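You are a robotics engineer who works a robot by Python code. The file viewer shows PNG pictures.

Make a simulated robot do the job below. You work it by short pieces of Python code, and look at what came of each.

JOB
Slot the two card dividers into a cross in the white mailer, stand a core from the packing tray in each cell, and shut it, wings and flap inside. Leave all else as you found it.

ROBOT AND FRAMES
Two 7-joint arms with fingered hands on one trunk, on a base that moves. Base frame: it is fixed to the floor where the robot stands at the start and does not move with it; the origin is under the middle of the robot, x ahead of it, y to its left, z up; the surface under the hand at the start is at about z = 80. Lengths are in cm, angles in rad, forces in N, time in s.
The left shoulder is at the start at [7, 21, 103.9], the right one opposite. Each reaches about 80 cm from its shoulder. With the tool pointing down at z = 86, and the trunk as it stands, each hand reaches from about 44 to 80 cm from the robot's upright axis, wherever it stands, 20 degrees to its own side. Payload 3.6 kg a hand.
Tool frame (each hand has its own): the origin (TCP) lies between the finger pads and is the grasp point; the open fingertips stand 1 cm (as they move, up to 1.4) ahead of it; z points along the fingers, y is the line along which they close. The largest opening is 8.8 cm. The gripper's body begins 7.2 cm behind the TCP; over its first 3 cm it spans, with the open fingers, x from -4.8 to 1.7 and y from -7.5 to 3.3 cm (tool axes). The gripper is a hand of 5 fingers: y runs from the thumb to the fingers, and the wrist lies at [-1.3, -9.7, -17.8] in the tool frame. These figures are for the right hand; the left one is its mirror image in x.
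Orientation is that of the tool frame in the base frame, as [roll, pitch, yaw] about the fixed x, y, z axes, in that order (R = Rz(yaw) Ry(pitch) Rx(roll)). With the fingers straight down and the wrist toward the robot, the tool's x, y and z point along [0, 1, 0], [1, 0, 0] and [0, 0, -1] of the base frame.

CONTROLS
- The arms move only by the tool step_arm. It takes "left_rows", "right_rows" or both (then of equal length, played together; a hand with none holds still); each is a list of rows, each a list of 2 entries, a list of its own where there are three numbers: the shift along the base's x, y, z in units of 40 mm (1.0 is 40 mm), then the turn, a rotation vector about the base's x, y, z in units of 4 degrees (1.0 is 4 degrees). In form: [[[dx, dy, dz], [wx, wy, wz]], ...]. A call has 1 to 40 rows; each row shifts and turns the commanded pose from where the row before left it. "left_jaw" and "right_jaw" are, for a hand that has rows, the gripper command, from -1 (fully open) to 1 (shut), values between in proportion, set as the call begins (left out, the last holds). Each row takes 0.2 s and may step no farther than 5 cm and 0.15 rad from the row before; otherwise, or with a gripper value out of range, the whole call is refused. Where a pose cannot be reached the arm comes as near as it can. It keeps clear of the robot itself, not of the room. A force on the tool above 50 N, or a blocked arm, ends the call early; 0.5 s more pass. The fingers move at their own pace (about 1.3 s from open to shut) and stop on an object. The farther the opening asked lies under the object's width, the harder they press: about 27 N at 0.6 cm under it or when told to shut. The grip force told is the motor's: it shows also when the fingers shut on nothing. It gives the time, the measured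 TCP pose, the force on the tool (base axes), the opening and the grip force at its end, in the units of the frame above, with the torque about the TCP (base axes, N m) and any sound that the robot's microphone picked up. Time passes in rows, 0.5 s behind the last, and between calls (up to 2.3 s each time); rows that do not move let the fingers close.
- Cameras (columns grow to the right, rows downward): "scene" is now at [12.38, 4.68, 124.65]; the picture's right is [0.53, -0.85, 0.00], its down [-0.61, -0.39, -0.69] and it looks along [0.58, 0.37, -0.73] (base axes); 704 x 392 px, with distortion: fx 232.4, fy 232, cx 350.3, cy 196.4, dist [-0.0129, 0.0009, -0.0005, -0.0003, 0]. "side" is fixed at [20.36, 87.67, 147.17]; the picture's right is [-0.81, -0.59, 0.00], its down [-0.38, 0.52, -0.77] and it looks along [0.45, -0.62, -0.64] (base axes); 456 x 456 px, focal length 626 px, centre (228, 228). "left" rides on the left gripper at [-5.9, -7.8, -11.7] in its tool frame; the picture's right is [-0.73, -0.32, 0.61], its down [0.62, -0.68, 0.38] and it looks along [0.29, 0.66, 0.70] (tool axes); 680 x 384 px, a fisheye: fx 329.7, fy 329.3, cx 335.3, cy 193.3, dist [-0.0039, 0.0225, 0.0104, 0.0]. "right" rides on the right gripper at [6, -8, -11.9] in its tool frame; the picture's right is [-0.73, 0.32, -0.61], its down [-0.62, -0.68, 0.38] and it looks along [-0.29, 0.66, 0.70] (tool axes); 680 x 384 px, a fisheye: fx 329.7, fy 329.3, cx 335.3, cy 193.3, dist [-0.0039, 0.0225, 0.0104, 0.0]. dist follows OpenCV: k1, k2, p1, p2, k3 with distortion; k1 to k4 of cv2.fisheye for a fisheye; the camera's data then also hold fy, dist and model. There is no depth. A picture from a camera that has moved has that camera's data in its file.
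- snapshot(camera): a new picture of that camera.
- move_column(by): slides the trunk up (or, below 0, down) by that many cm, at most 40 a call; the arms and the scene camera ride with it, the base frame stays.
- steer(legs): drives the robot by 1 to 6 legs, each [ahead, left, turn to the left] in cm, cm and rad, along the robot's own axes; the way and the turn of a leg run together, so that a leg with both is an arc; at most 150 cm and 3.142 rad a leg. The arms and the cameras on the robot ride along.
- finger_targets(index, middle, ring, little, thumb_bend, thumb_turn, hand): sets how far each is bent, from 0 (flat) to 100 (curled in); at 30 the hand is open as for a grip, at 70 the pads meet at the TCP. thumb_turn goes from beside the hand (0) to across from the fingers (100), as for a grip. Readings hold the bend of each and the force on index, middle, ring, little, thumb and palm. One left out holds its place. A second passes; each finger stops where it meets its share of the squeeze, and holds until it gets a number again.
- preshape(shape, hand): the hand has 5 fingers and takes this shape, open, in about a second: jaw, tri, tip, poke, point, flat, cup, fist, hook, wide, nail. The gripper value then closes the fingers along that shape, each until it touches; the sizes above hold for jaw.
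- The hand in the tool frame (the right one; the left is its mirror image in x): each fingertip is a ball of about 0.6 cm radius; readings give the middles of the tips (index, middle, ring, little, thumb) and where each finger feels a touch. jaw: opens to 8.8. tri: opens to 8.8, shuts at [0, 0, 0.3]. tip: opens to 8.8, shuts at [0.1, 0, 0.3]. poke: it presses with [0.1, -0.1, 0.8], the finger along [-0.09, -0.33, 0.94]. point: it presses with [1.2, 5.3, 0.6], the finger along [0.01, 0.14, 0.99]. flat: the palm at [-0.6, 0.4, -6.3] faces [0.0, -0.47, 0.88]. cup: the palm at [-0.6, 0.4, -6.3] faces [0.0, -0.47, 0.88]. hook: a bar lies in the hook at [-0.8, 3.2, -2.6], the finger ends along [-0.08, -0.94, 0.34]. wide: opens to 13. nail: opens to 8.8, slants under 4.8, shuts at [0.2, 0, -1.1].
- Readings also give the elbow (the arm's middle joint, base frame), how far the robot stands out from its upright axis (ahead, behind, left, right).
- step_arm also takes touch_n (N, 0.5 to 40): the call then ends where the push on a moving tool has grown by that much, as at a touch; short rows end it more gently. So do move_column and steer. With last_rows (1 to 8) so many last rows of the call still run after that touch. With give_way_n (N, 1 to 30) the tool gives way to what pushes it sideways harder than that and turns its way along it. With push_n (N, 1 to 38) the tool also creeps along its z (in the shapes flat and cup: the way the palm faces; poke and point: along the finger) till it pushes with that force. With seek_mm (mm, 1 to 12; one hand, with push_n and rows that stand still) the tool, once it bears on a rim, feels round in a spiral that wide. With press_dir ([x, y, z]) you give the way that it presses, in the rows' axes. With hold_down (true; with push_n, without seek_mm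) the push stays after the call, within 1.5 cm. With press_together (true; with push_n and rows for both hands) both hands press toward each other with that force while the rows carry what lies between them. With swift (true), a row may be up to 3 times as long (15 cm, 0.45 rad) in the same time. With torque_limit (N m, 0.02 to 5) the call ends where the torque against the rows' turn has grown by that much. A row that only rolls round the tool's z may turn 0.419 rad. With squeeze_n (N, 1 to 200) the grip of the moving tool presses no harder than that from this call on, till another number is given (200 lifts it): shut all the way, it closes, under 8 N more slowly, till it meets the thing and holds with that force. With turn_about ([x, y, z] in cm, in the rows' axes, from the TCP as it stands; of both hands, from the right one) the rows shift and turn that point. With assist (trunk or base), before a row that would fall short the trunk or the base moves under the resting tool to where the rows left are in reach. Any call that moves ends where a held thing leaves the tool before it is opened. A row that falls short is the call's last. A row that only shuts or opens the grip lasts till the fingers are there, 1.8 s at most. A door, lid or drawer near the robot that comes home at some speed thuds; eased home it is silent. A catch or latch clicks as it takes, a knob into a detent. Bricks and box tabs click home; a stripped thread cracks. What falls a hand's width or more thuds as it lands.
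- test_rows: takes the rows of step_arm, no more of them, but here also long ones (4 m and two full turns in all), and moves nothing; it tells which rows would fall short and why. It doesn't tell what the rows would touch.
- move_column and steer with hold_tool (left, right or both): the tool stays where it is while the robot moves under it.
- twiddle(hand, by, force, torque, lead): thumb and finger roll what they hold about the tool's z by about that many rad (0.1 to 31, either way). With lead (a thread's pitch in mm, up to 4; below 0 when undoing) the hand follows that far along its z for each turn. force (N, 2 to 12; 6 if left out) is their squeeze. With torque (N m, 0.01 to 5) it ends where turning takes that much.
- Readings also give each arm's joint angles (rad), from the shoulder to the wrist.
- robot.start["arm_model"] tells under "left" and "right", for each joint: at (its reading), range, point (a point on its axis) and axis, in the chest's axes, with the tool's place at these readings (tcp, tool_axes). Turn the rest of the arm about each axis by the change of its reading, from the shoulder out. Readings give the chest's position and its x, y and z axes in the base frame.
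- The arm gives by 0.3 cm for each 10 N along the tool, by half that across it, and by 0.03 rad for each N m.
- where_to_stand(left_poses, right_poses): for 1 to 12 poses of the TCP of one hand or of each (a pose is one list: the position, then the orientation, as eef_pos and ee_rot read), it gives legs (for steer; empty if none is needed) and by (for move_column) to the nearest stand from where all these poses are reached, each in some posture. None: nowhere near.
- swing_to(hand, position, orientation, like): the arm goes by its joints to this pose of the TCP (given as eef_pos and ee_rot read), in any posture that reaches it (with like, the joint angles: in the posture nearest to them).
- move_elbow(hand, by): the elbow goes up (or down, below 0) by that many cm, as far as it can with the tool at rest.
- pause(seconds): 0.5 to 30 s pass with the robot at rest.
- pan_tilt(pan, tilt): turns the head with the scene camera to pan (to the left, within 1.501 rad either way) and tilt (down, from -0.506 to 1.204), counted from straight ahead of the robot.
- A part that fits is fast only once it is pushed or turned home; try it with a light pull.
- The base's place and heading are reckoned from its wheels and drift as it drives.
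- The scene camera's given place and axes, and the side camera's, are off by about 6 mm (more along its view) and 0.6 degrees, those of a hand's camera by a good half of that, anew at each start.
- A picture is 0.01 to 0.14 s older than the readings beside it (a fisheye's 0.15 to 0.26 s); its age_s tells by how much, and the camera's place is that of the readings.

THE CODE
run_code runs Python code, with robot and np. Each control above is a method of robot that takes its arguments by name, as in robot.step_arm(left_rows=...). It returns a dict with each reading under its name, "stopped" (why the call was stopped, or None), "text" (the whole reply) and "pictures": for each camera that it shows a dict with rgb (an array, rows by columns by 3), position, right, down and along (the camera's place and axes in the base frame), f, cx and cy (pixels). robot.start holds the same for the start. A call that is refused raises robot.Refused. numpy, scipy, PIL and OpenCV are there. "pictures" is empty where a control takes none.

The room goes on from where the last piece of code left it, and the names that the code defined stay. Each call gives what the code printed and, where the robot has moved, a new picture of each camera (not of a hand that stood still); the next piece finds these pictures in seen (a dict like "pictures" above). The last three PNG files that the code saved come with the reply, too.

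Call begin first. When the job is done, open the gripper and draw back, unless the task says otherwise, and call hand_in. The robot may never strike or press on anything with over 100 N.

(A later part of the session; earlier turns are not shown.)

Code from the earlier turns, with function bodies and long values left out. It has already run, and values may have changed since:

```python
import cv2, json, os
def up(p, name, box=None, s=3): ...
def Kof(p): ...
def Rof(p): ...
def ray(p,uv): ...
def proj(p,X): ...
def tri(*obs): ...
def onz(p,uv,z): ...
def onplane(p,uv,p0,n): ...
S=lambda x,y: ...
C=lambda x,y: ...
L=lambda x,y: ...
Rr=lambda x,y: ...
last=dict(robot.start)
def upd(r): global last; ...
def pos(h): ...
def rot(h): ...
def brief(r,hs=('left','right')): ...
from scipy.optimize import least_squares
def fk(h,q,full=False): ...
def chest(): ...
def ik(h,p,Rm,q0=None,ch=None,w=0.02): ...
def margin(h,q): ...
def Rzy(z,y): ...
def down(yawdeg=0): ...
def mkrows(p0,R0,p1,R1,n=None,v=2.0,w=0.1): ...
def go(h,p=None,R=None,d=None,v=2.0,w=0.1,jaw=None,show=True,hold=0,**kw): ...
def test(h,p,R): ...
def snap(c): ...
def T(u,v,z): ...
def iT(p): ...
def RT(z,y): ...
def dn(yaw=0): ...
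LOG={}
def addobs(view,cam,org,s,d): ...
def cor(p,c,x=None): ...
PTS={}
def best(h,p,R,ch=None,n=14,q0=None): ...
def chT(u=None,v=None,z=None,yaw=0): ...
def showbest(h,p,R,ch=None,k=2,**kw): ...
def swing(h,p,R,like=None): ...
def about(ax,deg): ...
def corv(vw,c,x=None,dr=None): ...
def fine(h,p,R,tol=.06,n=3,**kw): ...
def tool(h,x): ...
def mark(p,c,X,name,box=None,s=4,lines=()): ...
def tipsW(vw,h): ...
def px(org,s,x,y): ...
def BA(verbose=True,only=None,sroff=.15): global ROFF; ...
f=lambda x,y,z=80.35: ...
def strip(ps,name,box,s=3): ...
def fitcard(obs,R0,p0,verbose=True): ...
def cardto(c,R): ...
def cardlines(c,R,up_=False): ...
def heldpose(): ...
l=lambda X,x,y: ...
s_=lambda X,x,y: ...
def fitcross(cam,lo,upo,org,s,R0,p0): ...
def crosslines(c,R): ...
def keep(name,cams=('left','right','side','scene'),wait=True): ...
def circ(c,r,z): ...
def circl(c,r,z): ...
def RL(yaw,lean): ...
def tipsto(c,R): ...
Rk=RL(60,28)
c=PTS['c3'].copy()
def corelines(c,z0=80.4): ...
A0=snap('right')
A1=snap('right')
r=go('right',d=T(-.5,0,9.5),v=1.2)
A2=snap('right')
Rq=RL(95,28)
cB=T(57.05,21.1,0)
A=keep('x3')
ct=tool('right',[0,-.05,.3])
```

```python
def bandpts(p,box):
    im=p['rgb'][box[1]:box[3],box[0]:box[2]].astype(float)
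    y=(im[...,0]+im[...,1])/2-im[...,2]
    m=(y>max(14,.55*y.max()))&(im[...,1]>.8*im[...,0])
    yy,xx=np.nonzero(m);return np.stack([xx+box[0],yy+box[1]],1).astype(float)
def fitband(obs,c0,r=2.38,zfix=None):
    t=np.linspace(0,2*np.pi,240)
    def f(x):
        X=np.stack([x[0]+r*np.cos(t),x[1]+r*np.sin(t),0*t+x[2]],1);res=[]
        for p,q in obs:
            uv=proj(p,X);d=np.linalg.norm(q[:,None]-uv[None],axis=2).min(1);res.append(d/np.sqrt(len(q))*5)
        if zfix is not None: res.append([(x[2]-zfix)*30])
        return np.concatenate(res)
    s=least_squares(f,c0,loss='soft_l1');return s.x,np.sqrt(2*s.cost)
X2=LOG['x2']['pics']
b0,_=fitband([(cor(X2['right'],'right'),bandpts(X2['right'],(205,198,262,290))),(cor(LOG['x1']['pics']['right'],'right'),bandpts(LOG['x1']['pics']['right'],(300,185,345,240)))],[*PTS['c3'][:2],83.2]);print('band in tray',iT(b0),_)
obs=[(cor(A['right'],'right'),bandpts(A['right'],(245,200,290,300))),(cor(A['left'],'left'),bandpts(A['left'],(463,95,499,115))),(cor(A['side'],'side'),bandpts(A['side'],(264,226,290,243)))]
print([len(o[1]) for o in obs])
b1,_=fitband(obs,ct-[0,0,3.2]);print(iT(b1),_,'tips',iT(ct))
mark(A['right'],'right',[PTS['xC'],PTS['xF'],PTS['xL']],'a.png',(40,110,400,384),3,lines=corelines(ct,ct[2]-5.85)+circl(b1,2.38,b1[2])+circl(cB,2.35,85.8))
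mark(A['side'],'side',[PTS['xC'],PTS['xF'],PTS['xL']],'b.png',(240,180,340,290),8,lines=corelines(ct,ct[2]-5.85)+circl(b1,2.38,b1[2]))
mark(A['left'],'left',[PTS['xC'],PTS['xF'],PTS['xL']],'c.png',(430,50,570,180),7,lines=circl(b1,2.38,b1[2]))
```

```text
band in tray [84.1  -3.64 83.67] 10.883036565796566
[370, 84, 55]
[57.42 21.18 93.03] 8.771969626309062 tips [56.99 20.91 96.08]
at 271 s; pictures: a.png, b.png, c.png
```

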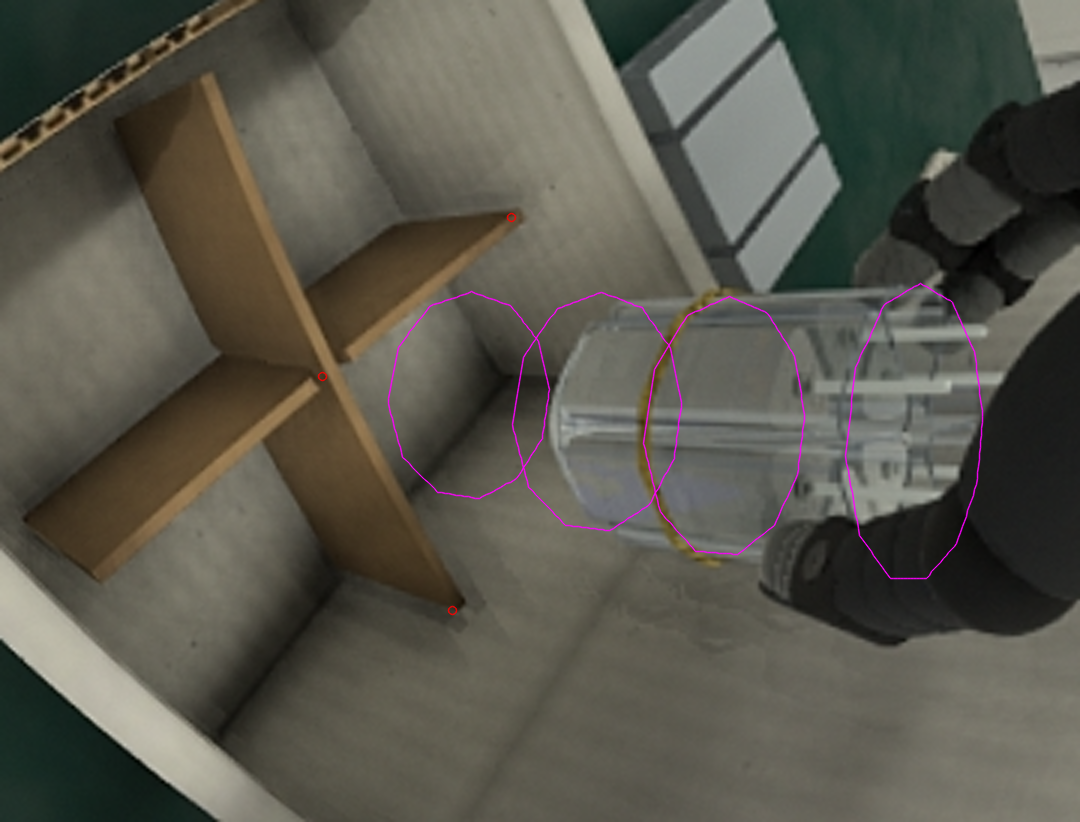

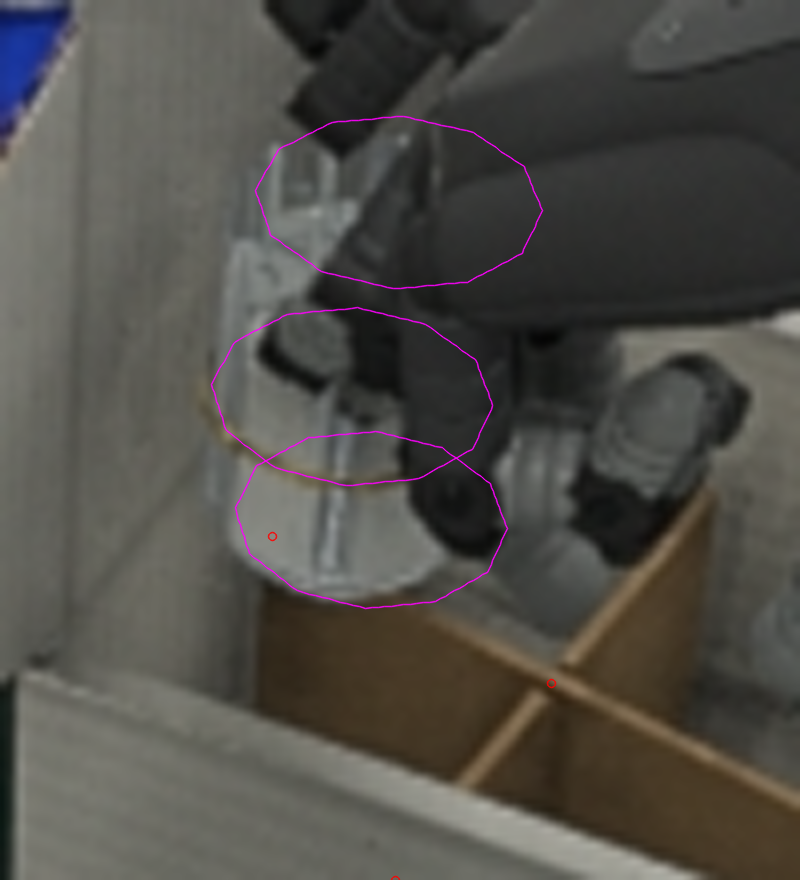

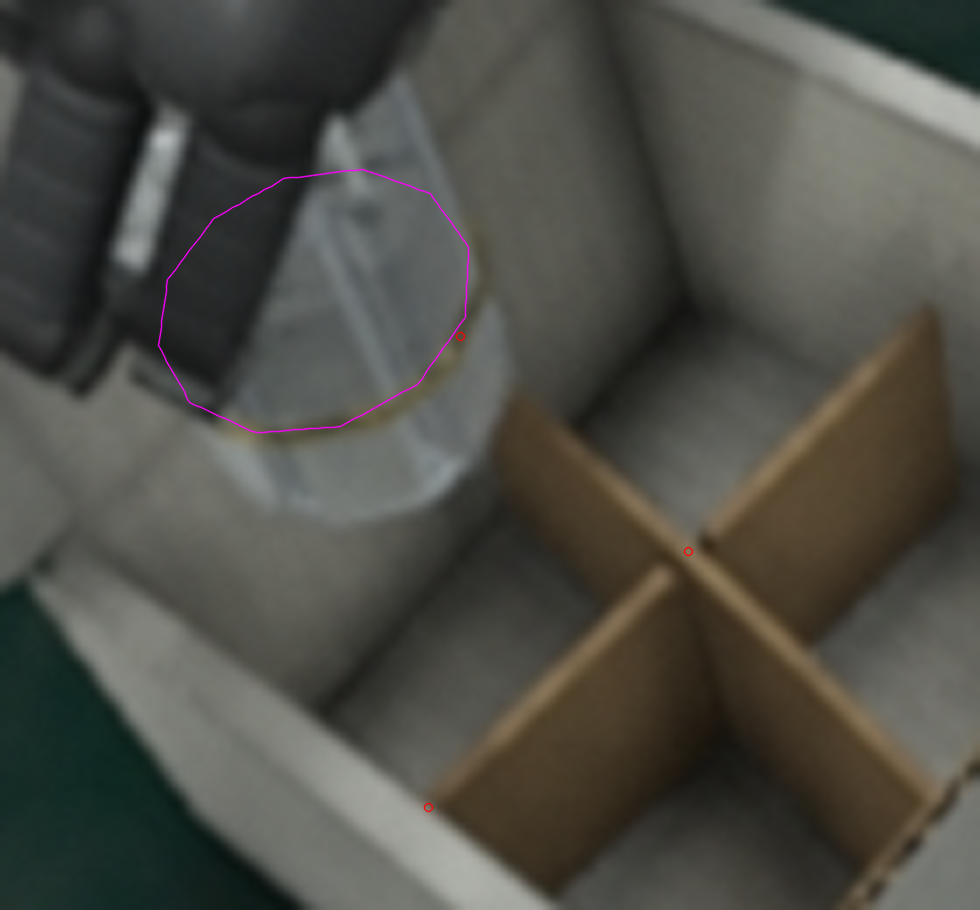

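```python
def lower_to(h,ztip,step=.35,base=None):
    while True:
        z=tool(h,[0,0,.3])[2]
        if z<ztip+.12: return 'done'
        r=go(h,d=[0,0,-min(step,z-ztip)],v=.2,show=False,touch_n=2)
        ff=np.array(r[h+'_finger forces']);print(round(tool(h,[0,0,.3])[2],2),ff,r.get(h+'_touch'),r[h+'_force'])
        if r['stopped'] or ff[[2,3,5]].max()>.3 or (base is not None and abs(ff[0]+ff[1]-ff[4]-base)>.9): return 'touch'
r=go('right',d=T(-.1,0,-6.8),v=.5,touch_n=2)
A=keep('x4',('left','side','right'))
up(A['left'],'a.png',(420,40,640,250),5);up(A['side'],'b.png',(220,170,390,350),5)
```

```text
t 274.7 stopped: None
  right p [52.15, 30.6, 89.55] rpy [-3.141, 0.49, -2.877] F [-0.4, -0.1, -0.9] T [-0.02, 0.01, 0.0] open 4.16 gf 6.6 ff [2.3, 3.3, 0.0, 0.0, 5.3, 0.0]
  + right_touch [[0.58, 2.19, 0.4], [-0.66, 2.34, 0.24], None, None, [-0.06, -2.41, 0.3]]
  + right joints allow a turn about the tool's z of [1.047, -1.92]
at 275 s; pictures: scene, right, side, a.png, b.png
```

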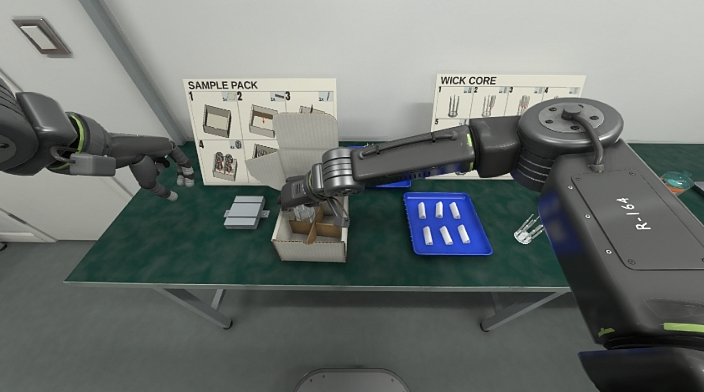

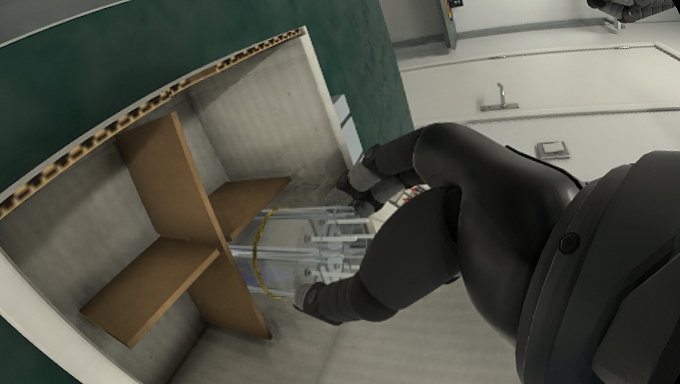

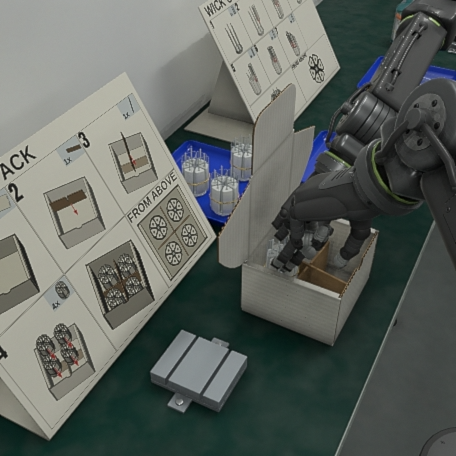

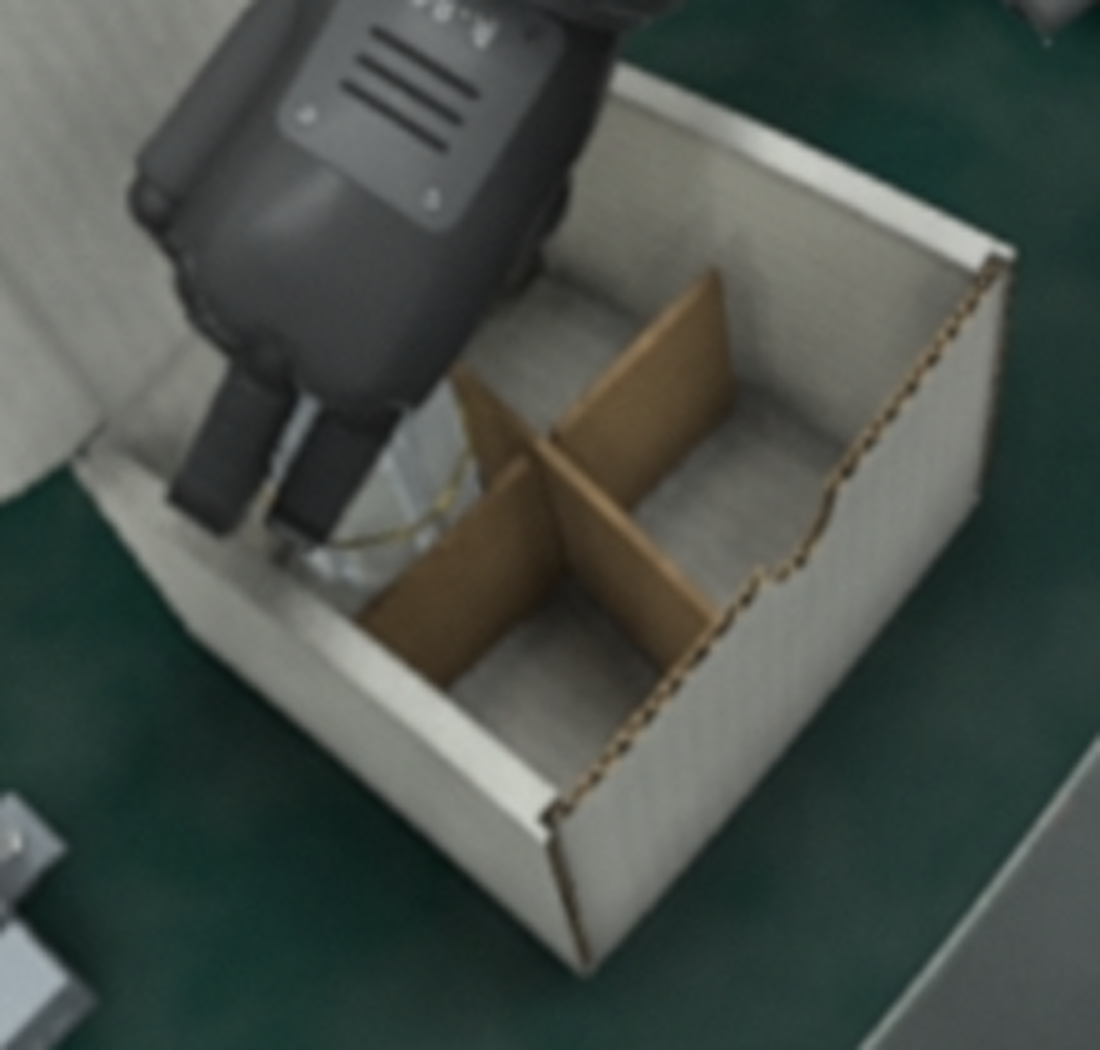

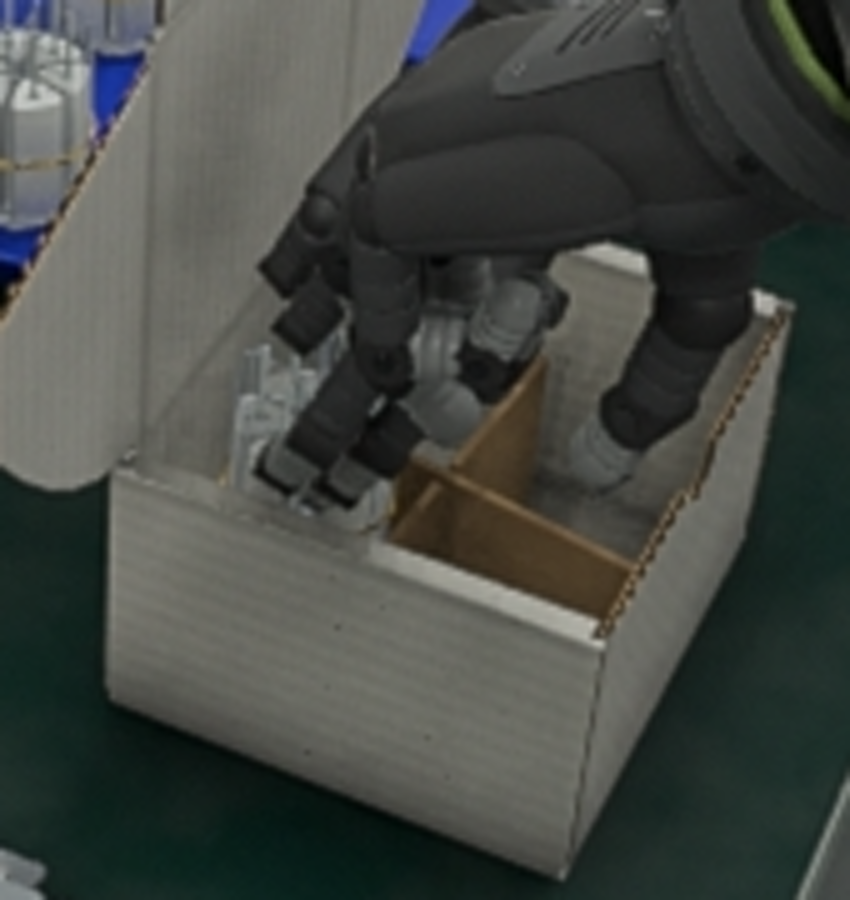

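```python
def boxshift(ref,cur,pts=((333,340),(245,305)),r=11):
    out=[]
    for x,y in pts:
        g=lambda p:cv2.GaussianBlur(cv2.cvtColor(p['rgb'],cv2.COLOR_RGB2GRAY).astype(np.float32),(0,0),1)[y-r:y+r,x-r:x+r]
        M=np.eye(2,3,dtype=np.float32)
        try: cv2.findTransformECC(g(ref),g(cur),M,cv2.MOTION_TRANSLATION,(3,50,1e-4),None,1)
        except Exception: M[:,2]=9
        out+=list(M[:,2])
    return np.array(out)
def lower_to(h,ztip,ref,step=.4,d=(0,0)):
    while True:
        z=tool(h,[0,0,.3])[2]
        if z<ztip+.15: return 'done'
        r=go(h,d=T(d[0],d[1],-min(step,z-ztip)),v=.2,show=False,touch_n=2);d=(0,0)
        ff=np.array(r[h+'_finger forces']);sh=boxshift(ref,snap('side'));print(iT(tool(h,[0,0,.3])),ff,'box px',sh)
        if r['stopped'] or ff[[2,3,5]].max()>.3 or np.abs(sh).max()>.35: return 'touch'
ref=A['side'];print(boxshift(LOG['x3']['pics']['side'],ref))
print(lower_to('right',87.6,ref,d=(0,-.15)))
A=keep('x5',('left','side','right'))
up(A['left'],'a.png',(420,40,640,250),5);up(A['right'],'b.png',(180,100,440,360),4)
```

```text
[-0.    0.01  0.01  0.01]
[56.95 20.94 88.74] [2.4 3.3 0.  0.  5.3 0. ] box px [-0.    0.01 -0.01 -0.03]
[56.92 20.95 88.47] [3.1 3.5 0.  0.  5.6 0. ] box px [-0.04  0.04 -0.02  0.04]
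[56.9  20.99 88.02] [2.4 4.6 0.1 0.  5.7 0. ] box px [-0.1   0.14 -0.33  0.11]
[56.84 20.89 87.71] [2.6 4.7 0.  0.  5.7 0. ] box px [-0.11  0.14 -0.5   0.1 ]
touch
at 280 s; pictures: scene, right, side, a.png, b.png
```

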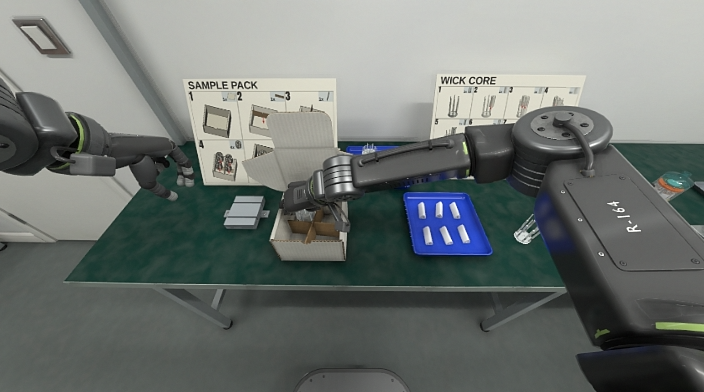

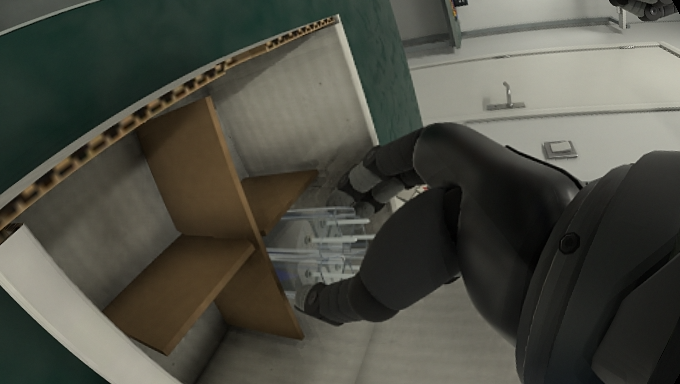

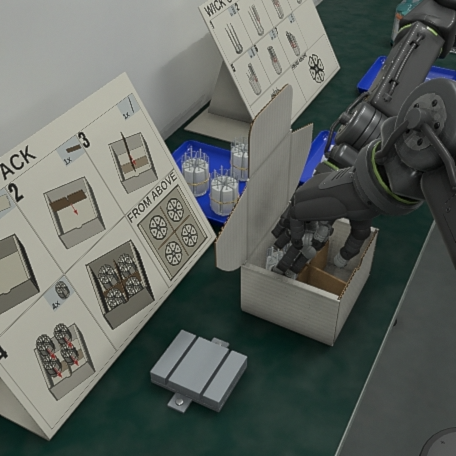

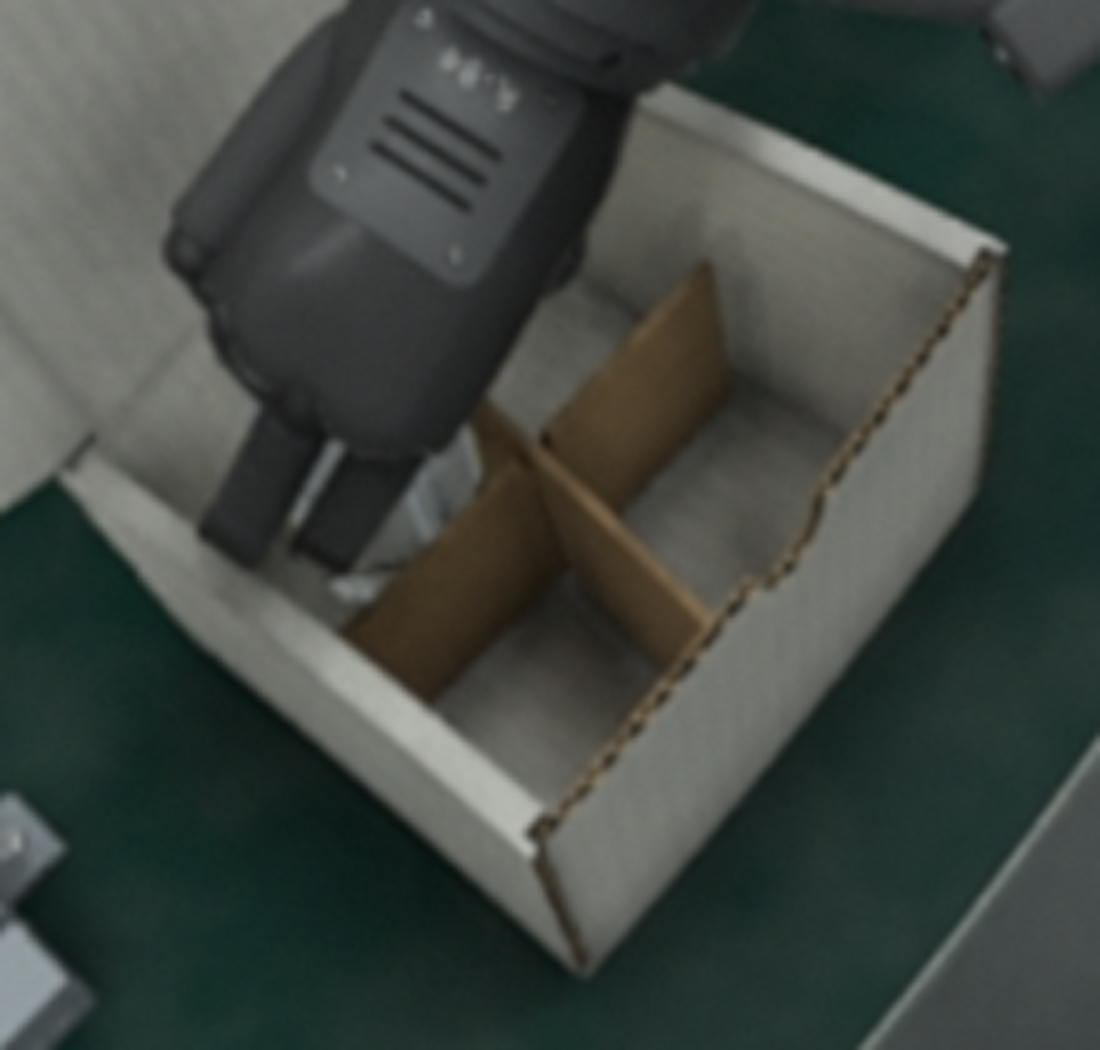

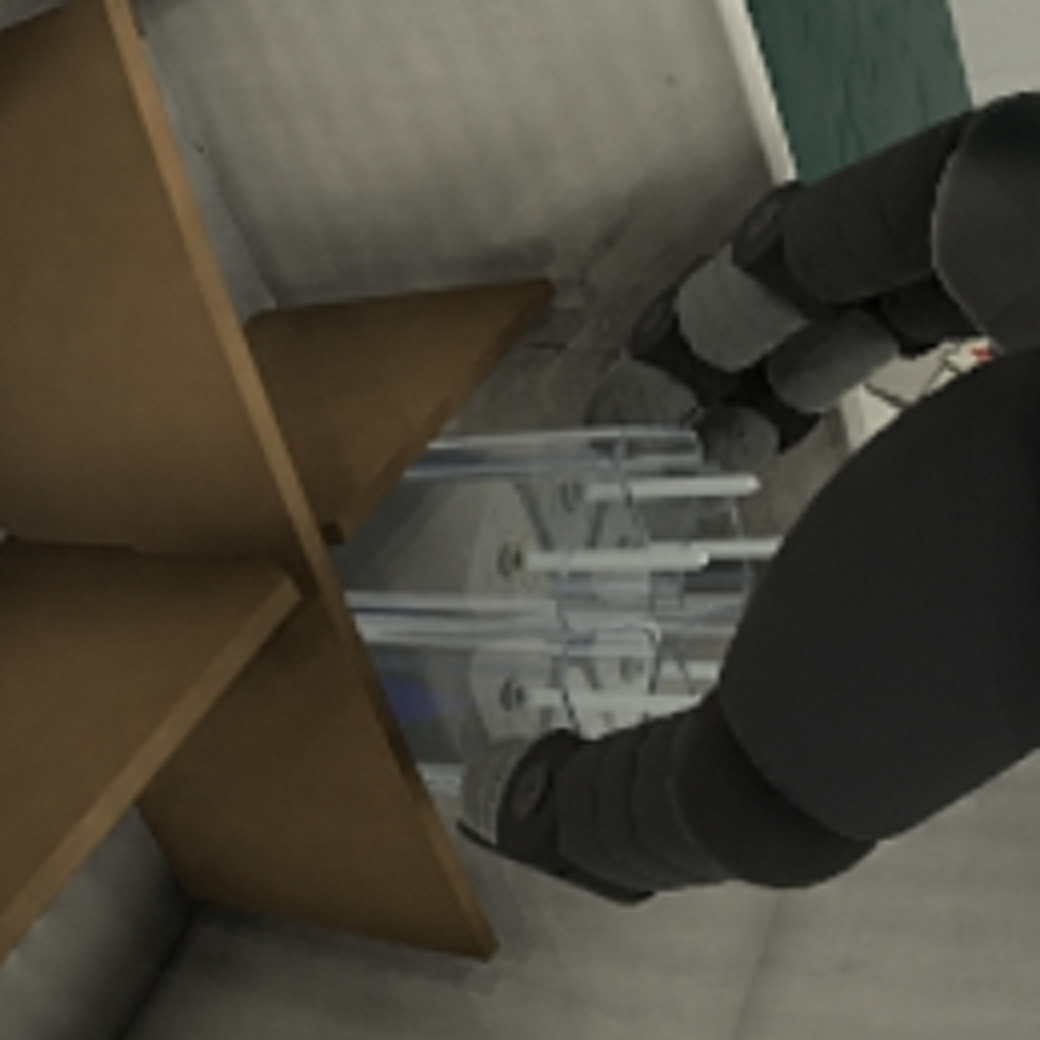

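```python
r=go('right',d=T(0.05,-.1,.8),v=.25);print(iT(tool('right',[0,0,.3])),r['right_bend'],boxshift(ref,snap('side'),pts=((333,340),(245,305),(232,255))))
r=upd(robot.finger_targets(hand='right',thumb_bend=r['right_bend'][4]-9));brief(r,('right',));print(r['right_fingertips'],r['right_bend'])
A0=snap('right')
go('right',d=T(0,-.3,.3),v=.3,show=False)
go('right',d=T(-.5,0,4),v=.7,show=False)
go('right',d=T(-4,-2,5),v=1.5)
A=keep('x6')
up(A0,'a.png',(180,100,440,360),3);up(A['left'],'b.png',(420,40,640,250),5)
```

```text
t 281.2 stopped: None
  right p [52.3, 30.35, 88.68] rpy [-3.133, 0.487, -2.874] F [-1.1, -0.3, -1.0] T [0.01, 0.01, 0.01] open 4.14 gf 6.2 ff [2.5, 3.6, 0.1, 0.0, 5.6, 0.0]
  + right_touch [[0.62, 2.21, 0.33], [-0.71, 2.35, 0.3], None, None, [-0.09, -2.51, 0.33]]
  + right joints allow a turn about the tool's z of [1.047, -0.175]
[56.92 20.82 88.41] [52.0, 51.0, 100.0, 100.0, 52.0, 100.0] [-0.51  0.85 -1.24  2.08  9.    9.  ]
t 282.4 stopped: None
  right p [52.32, 30.34, 88.69] rpy [-3.131, 0.489, -2.874] F [-0.7, 0.0, 0.2] T [0.02, 0.03, -0.03] open 4.76 gf 0.0 ff [0.1, 0.0, 0.0, 0.0, 0.0, 0.1]
  + left_mean force [-0.1, -0.08, 0.12]
  + right_mean force [0.23, -0.23, -0.19]
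[[0.7, 2.56, 0.31], [-0.76, 2.74, 0.3], [-2.1, -0.29, -5.48], [-3.05, -0.49, -5.87], [-0.15, -3.63, 0.19]] [52.0, 51.0, 100.0, 100.0, 44.0, 100.0]
t 286.5 stopped: None
  right p [48.21, 27.3, 98.07] rpy [-3.133, 0.489, -2.875] F [-0.3, 0.8, -0.7] T [-0.01, 0.03, -0.02] open 4.77 gf 0.1 ff [0.0, 0.1, 0.0, 0.0, 0.0, 0.0]
  + right joints allow a turn about the tool's z of [1.047, -2.094]
at 287 s; pictures: scene, right, side, a.png, b.png
```

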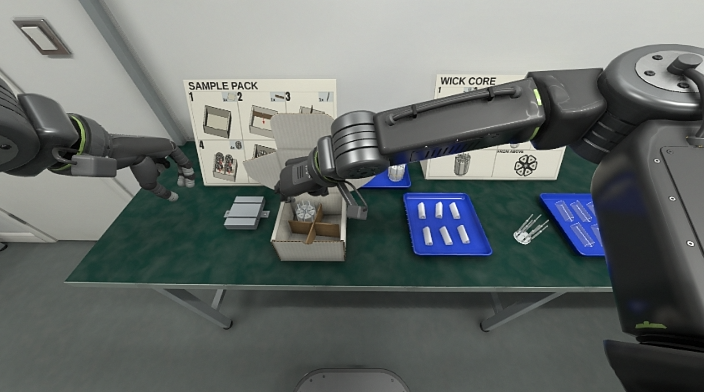

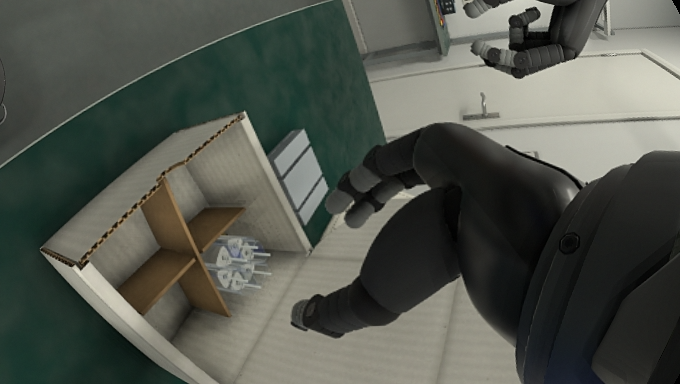

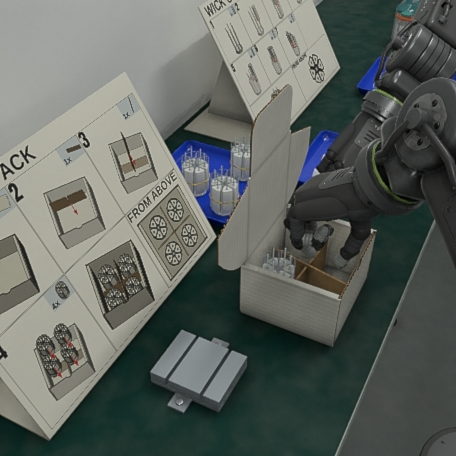

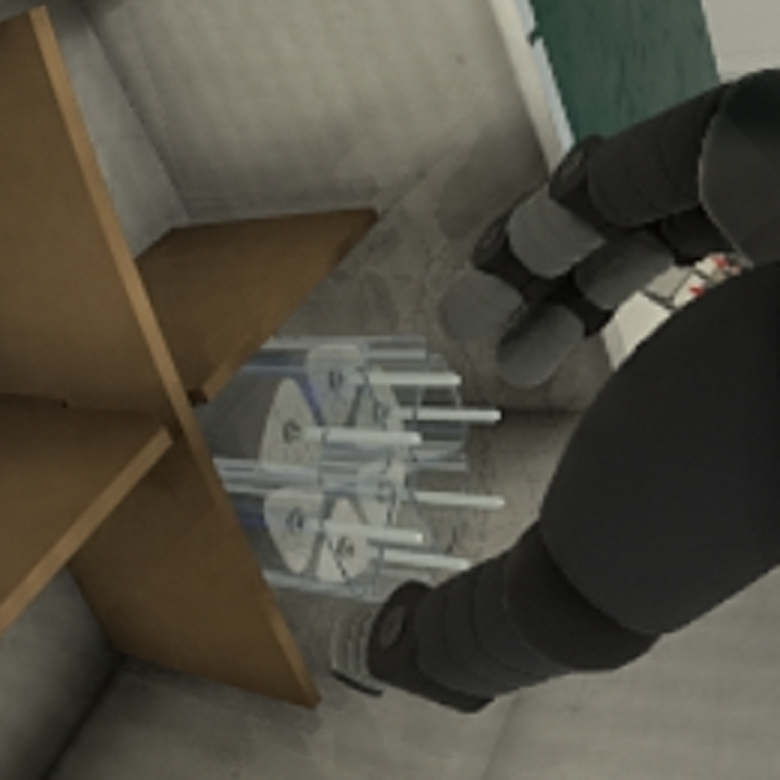

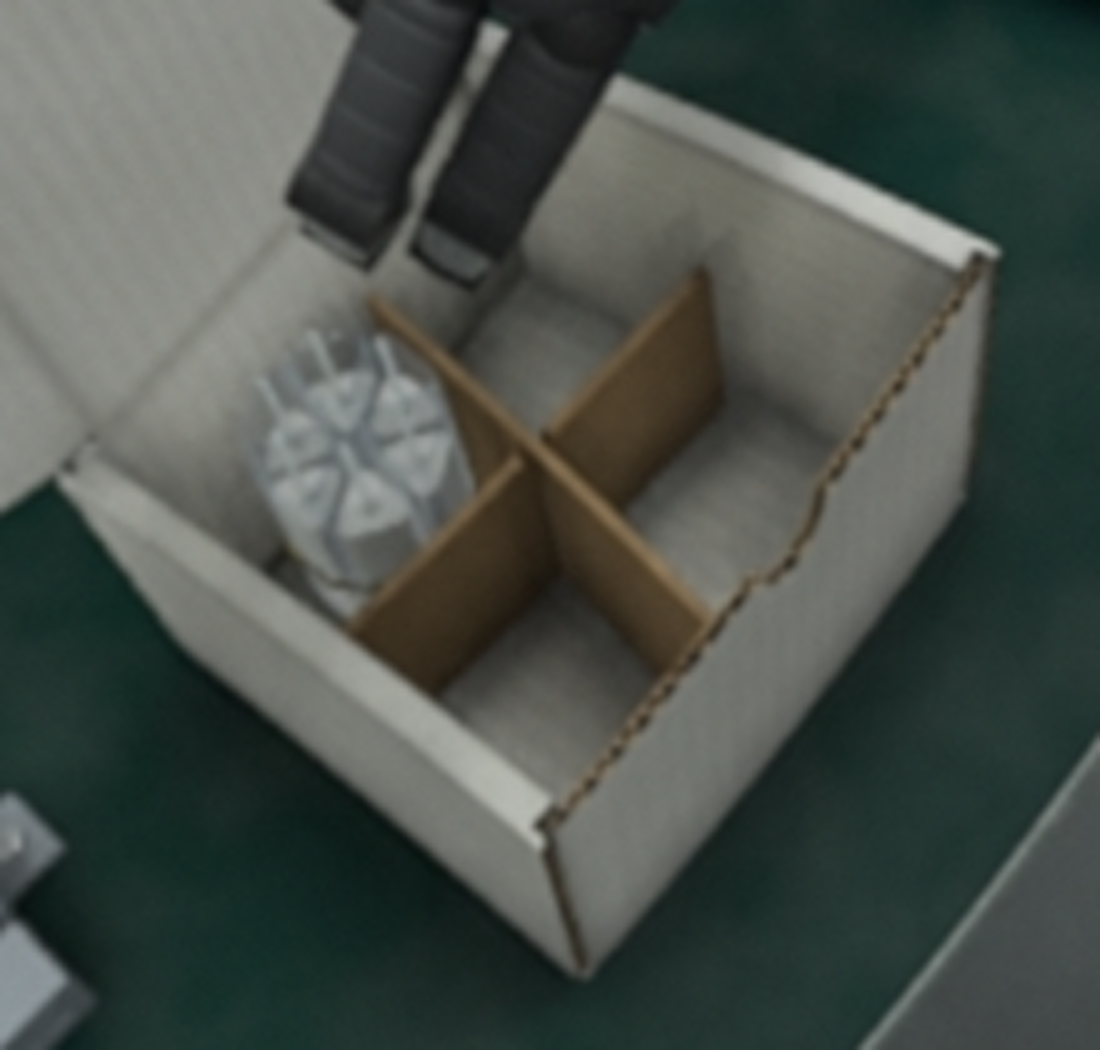

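```python
go('right',T(51,-7,98),RL(70,28),jaw=-.5,show=False)
A=keep('x7')
go('right',T(68,-8,98),Rk,show=False)
c=PTS['c2'].copy();c[2]=86.25
go('right',tipsto(c+[0,0,9],Rk),Rk,show=False)
go('right',tipsto(c+[0,0,3.5],Rk),Rk,v=1)
B=keep('x8');print(iT(tool('right',[0,0,.3])),last['right_shape'],last['right_fingertips'])
mark(B['right'],'right',[PTS[k] for k in ('c1','c2','c4')],'a.png',(160,130,420,384),4,lines=corelines(c))
up(A['left'],'b.png',(420,40,640,250),5)
```

```text
t 297.2 stopped: None
  right p [79.06, 17.57, 90.07] rpy [3.137, 0.494, 2.79] F [1.5, -0.4, 0.0] T [0.02, -0.01, 0.0] open 6.56 gf 0.0 ff [0.0, 0.1, 0.0, 0.1, 0.0, 0.0]
  + right joints allow a turn about the tool's z of [0.0, -0.524]
[81.02  3.52 89.83] tri [[0.78, 3.89, 0.41], [-0.73, 3.91, 0.3], [-2.09, -0.62, -4.76], [-2.98, -0.67, -5.21], [-0.05, -4.09, 0.19]]
at 298 s; pictures: scene, right, side, a.png, b.png
```

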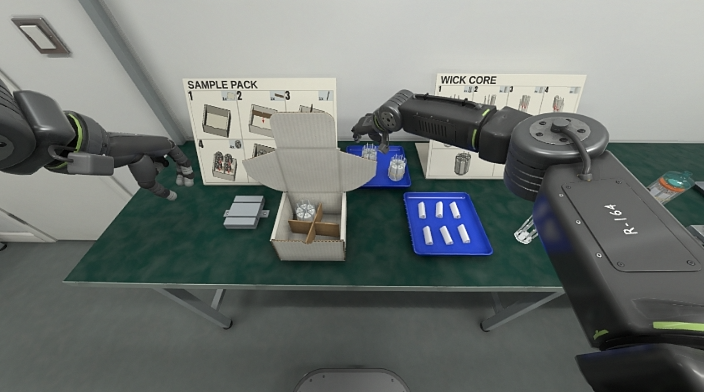

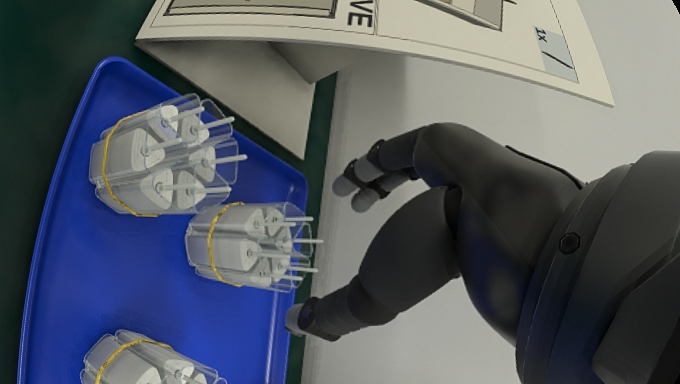

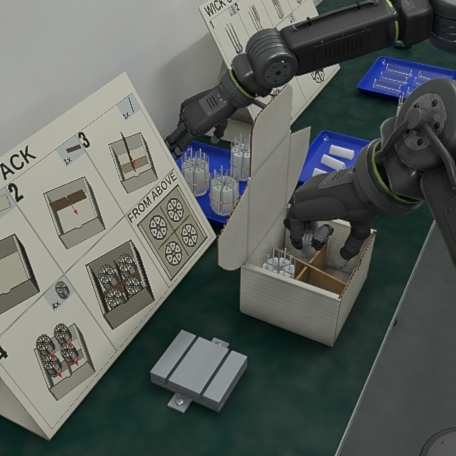

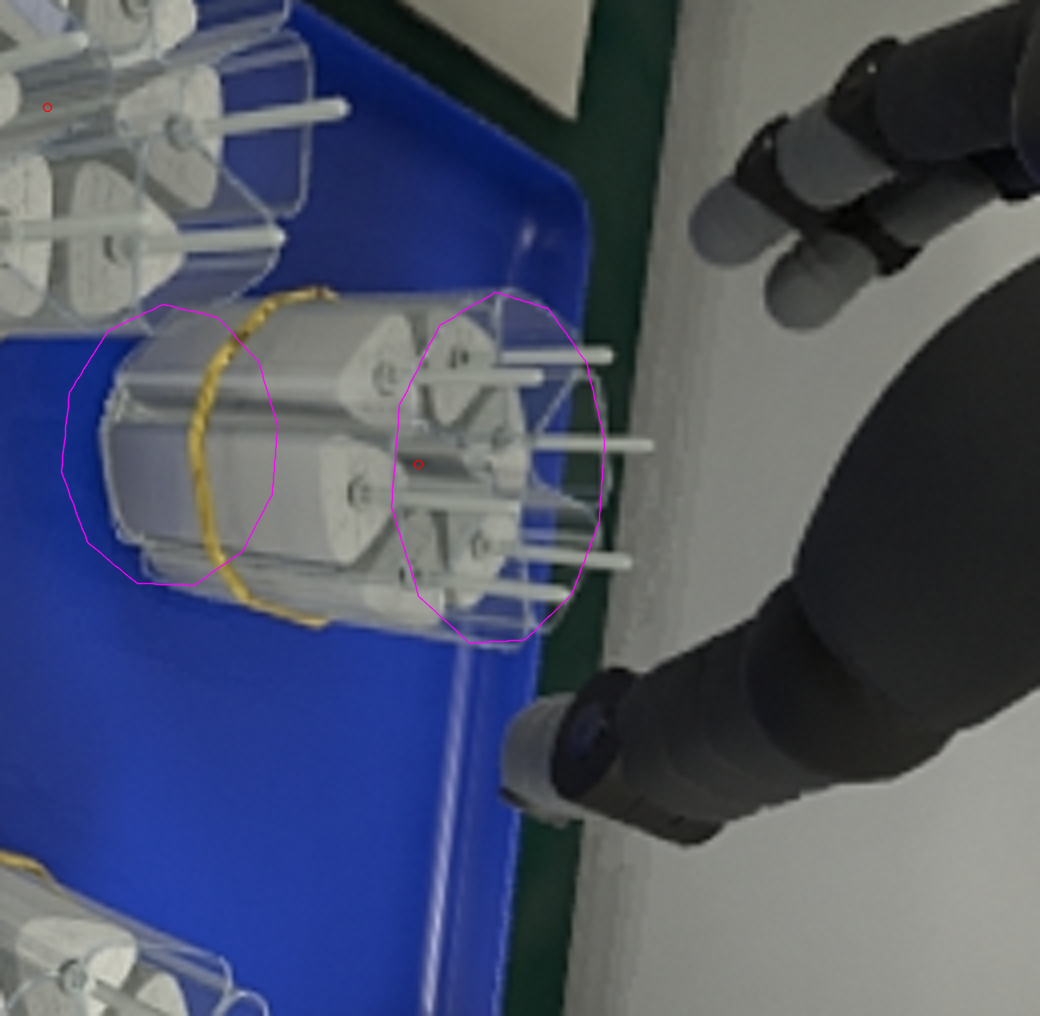

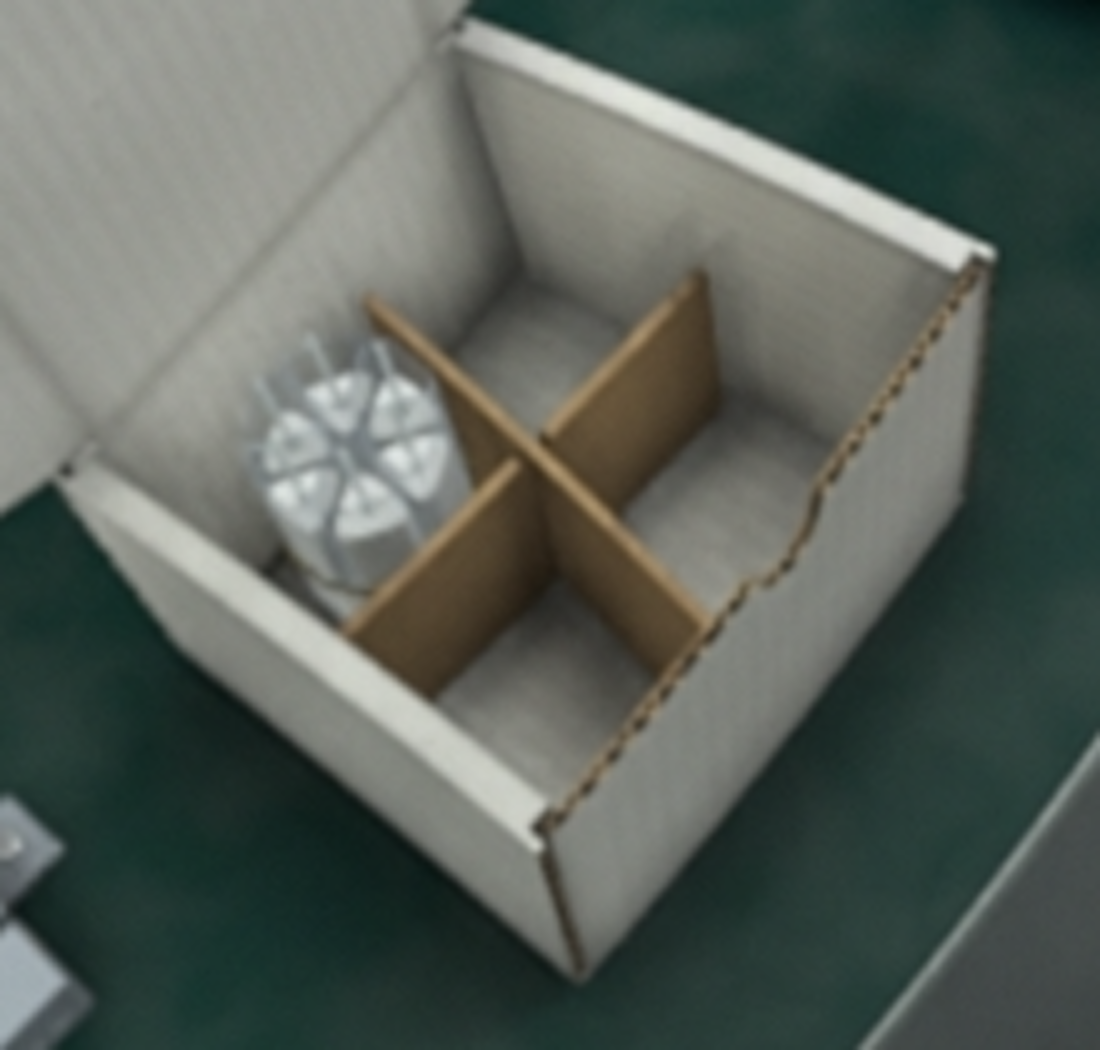

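```python
pl=cor(A['left'],'left');f=lambda x,y,z:iT(onz(pl,px((420,40),5,x,y),z))
print('rim FL,FR,BL,BR',f(533,846,89.2),f(998,253,89.2),f(54,481,89.2),f(474,17,89.2))
print('cross far,right,left,centre',f(369,298,85.8),f(699,272,85.8),f(347,632,85.8),f(530,448,85.8),'core',f(348,453,85.65))
r=go('right',tipsto(c,Rk),Rk,v=.5,touch_n=2);print(iT(tool('right',[0,0,.3])))
r=go('right',d=[0,0,0],jaw=1,squeeze_n=6,hold=10);print(r['right_fingertips'])
A0=snap('right')
go('right',d=[0,0,1.2],v=.4,show=False)
r=go('right',d=T(0,-.3,9.7),v=1.2);A1=snap('right')
strip([A0,A1],'a.png',(200,170,400,350),3)
```

```text
rim FL,FR,BL,BR [47.16 26.62 89.2 ] [46.83 11.03 89.2 ] [61.06 26.62 89.2 ] [60.59 10.83 89.2 ]
cross far,right,left,centre [60.14 17.48 85.8 ] [53.53 12.69 85.8 ] [54.76 24.79 85.8 ] [54.17 18.78 85.8 ] core [57.86 21.2  85.65]
t 299.9 stopped: None
  right p [79.02, 17.42, 86.49] rpy [-3.141, 0.484, 2.792] F [0.8, -0.1, 0.1] T [-0.01, -0.05, 0.02] open 6.56 gf 0.1 ff [0.0, 0.0, 0.0, 0.1, 0.0, 0.0]
  + right joints allow a turn about the tool's z of [0.0, 0.0]
[80.97  3.36 86.22]
t 303.0 stopped: None
  right p [79.03, 17.43, 86.49] rpy [-3.141, 0.484, 2.794] F [0.4, 0.2, -0.2] T [0.02, 0.03, 0.04] open 4.19 gf 6.4 ff [2.2, 3.5, 0.0, 0.0, 5.8, 0.1]
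  + left_mean force [-0.1, -0.04, -0.01]
  + right_mean force [-0.08, 0.08, 0.2]
  + right_touch [[0.57, 2.28, 0.38], [-0.69, 2.38, 0.25], None, None, [0.0, -2.26, 0.29]]
  + right joints allow a turn about the tool's z of [0.0, 0.0]
[[0.78, 2.68, 0.47], [-0.72, 2.83, 0.24], [-2.11, -0.5, -5.54], [-3.0, -0.44, -5.88], [0.06, -2.82, 0.27]]
t 306.5 stopped: None
  right p [78.98, 17.31, 97.36] rpy [-3.141, 0.484, 2.792] F [-0.3, 0.0, 0.4] T [0.03, -0.02, -0.03] open 4.19 gf 5.4 ff [2.3, 3.5, 0.0, 0.0, 5.8, 0.1]
  + right_touch [[0.63, 2.33, 0.42], [-0.7, 2.47, 0.29], None, None, [0.04, -2.29, 0.26]]
  + right joints allow a turn about the tool's z of [0.175, -0.524]
at 306 s; pictures: scene, right, side, a.png
```

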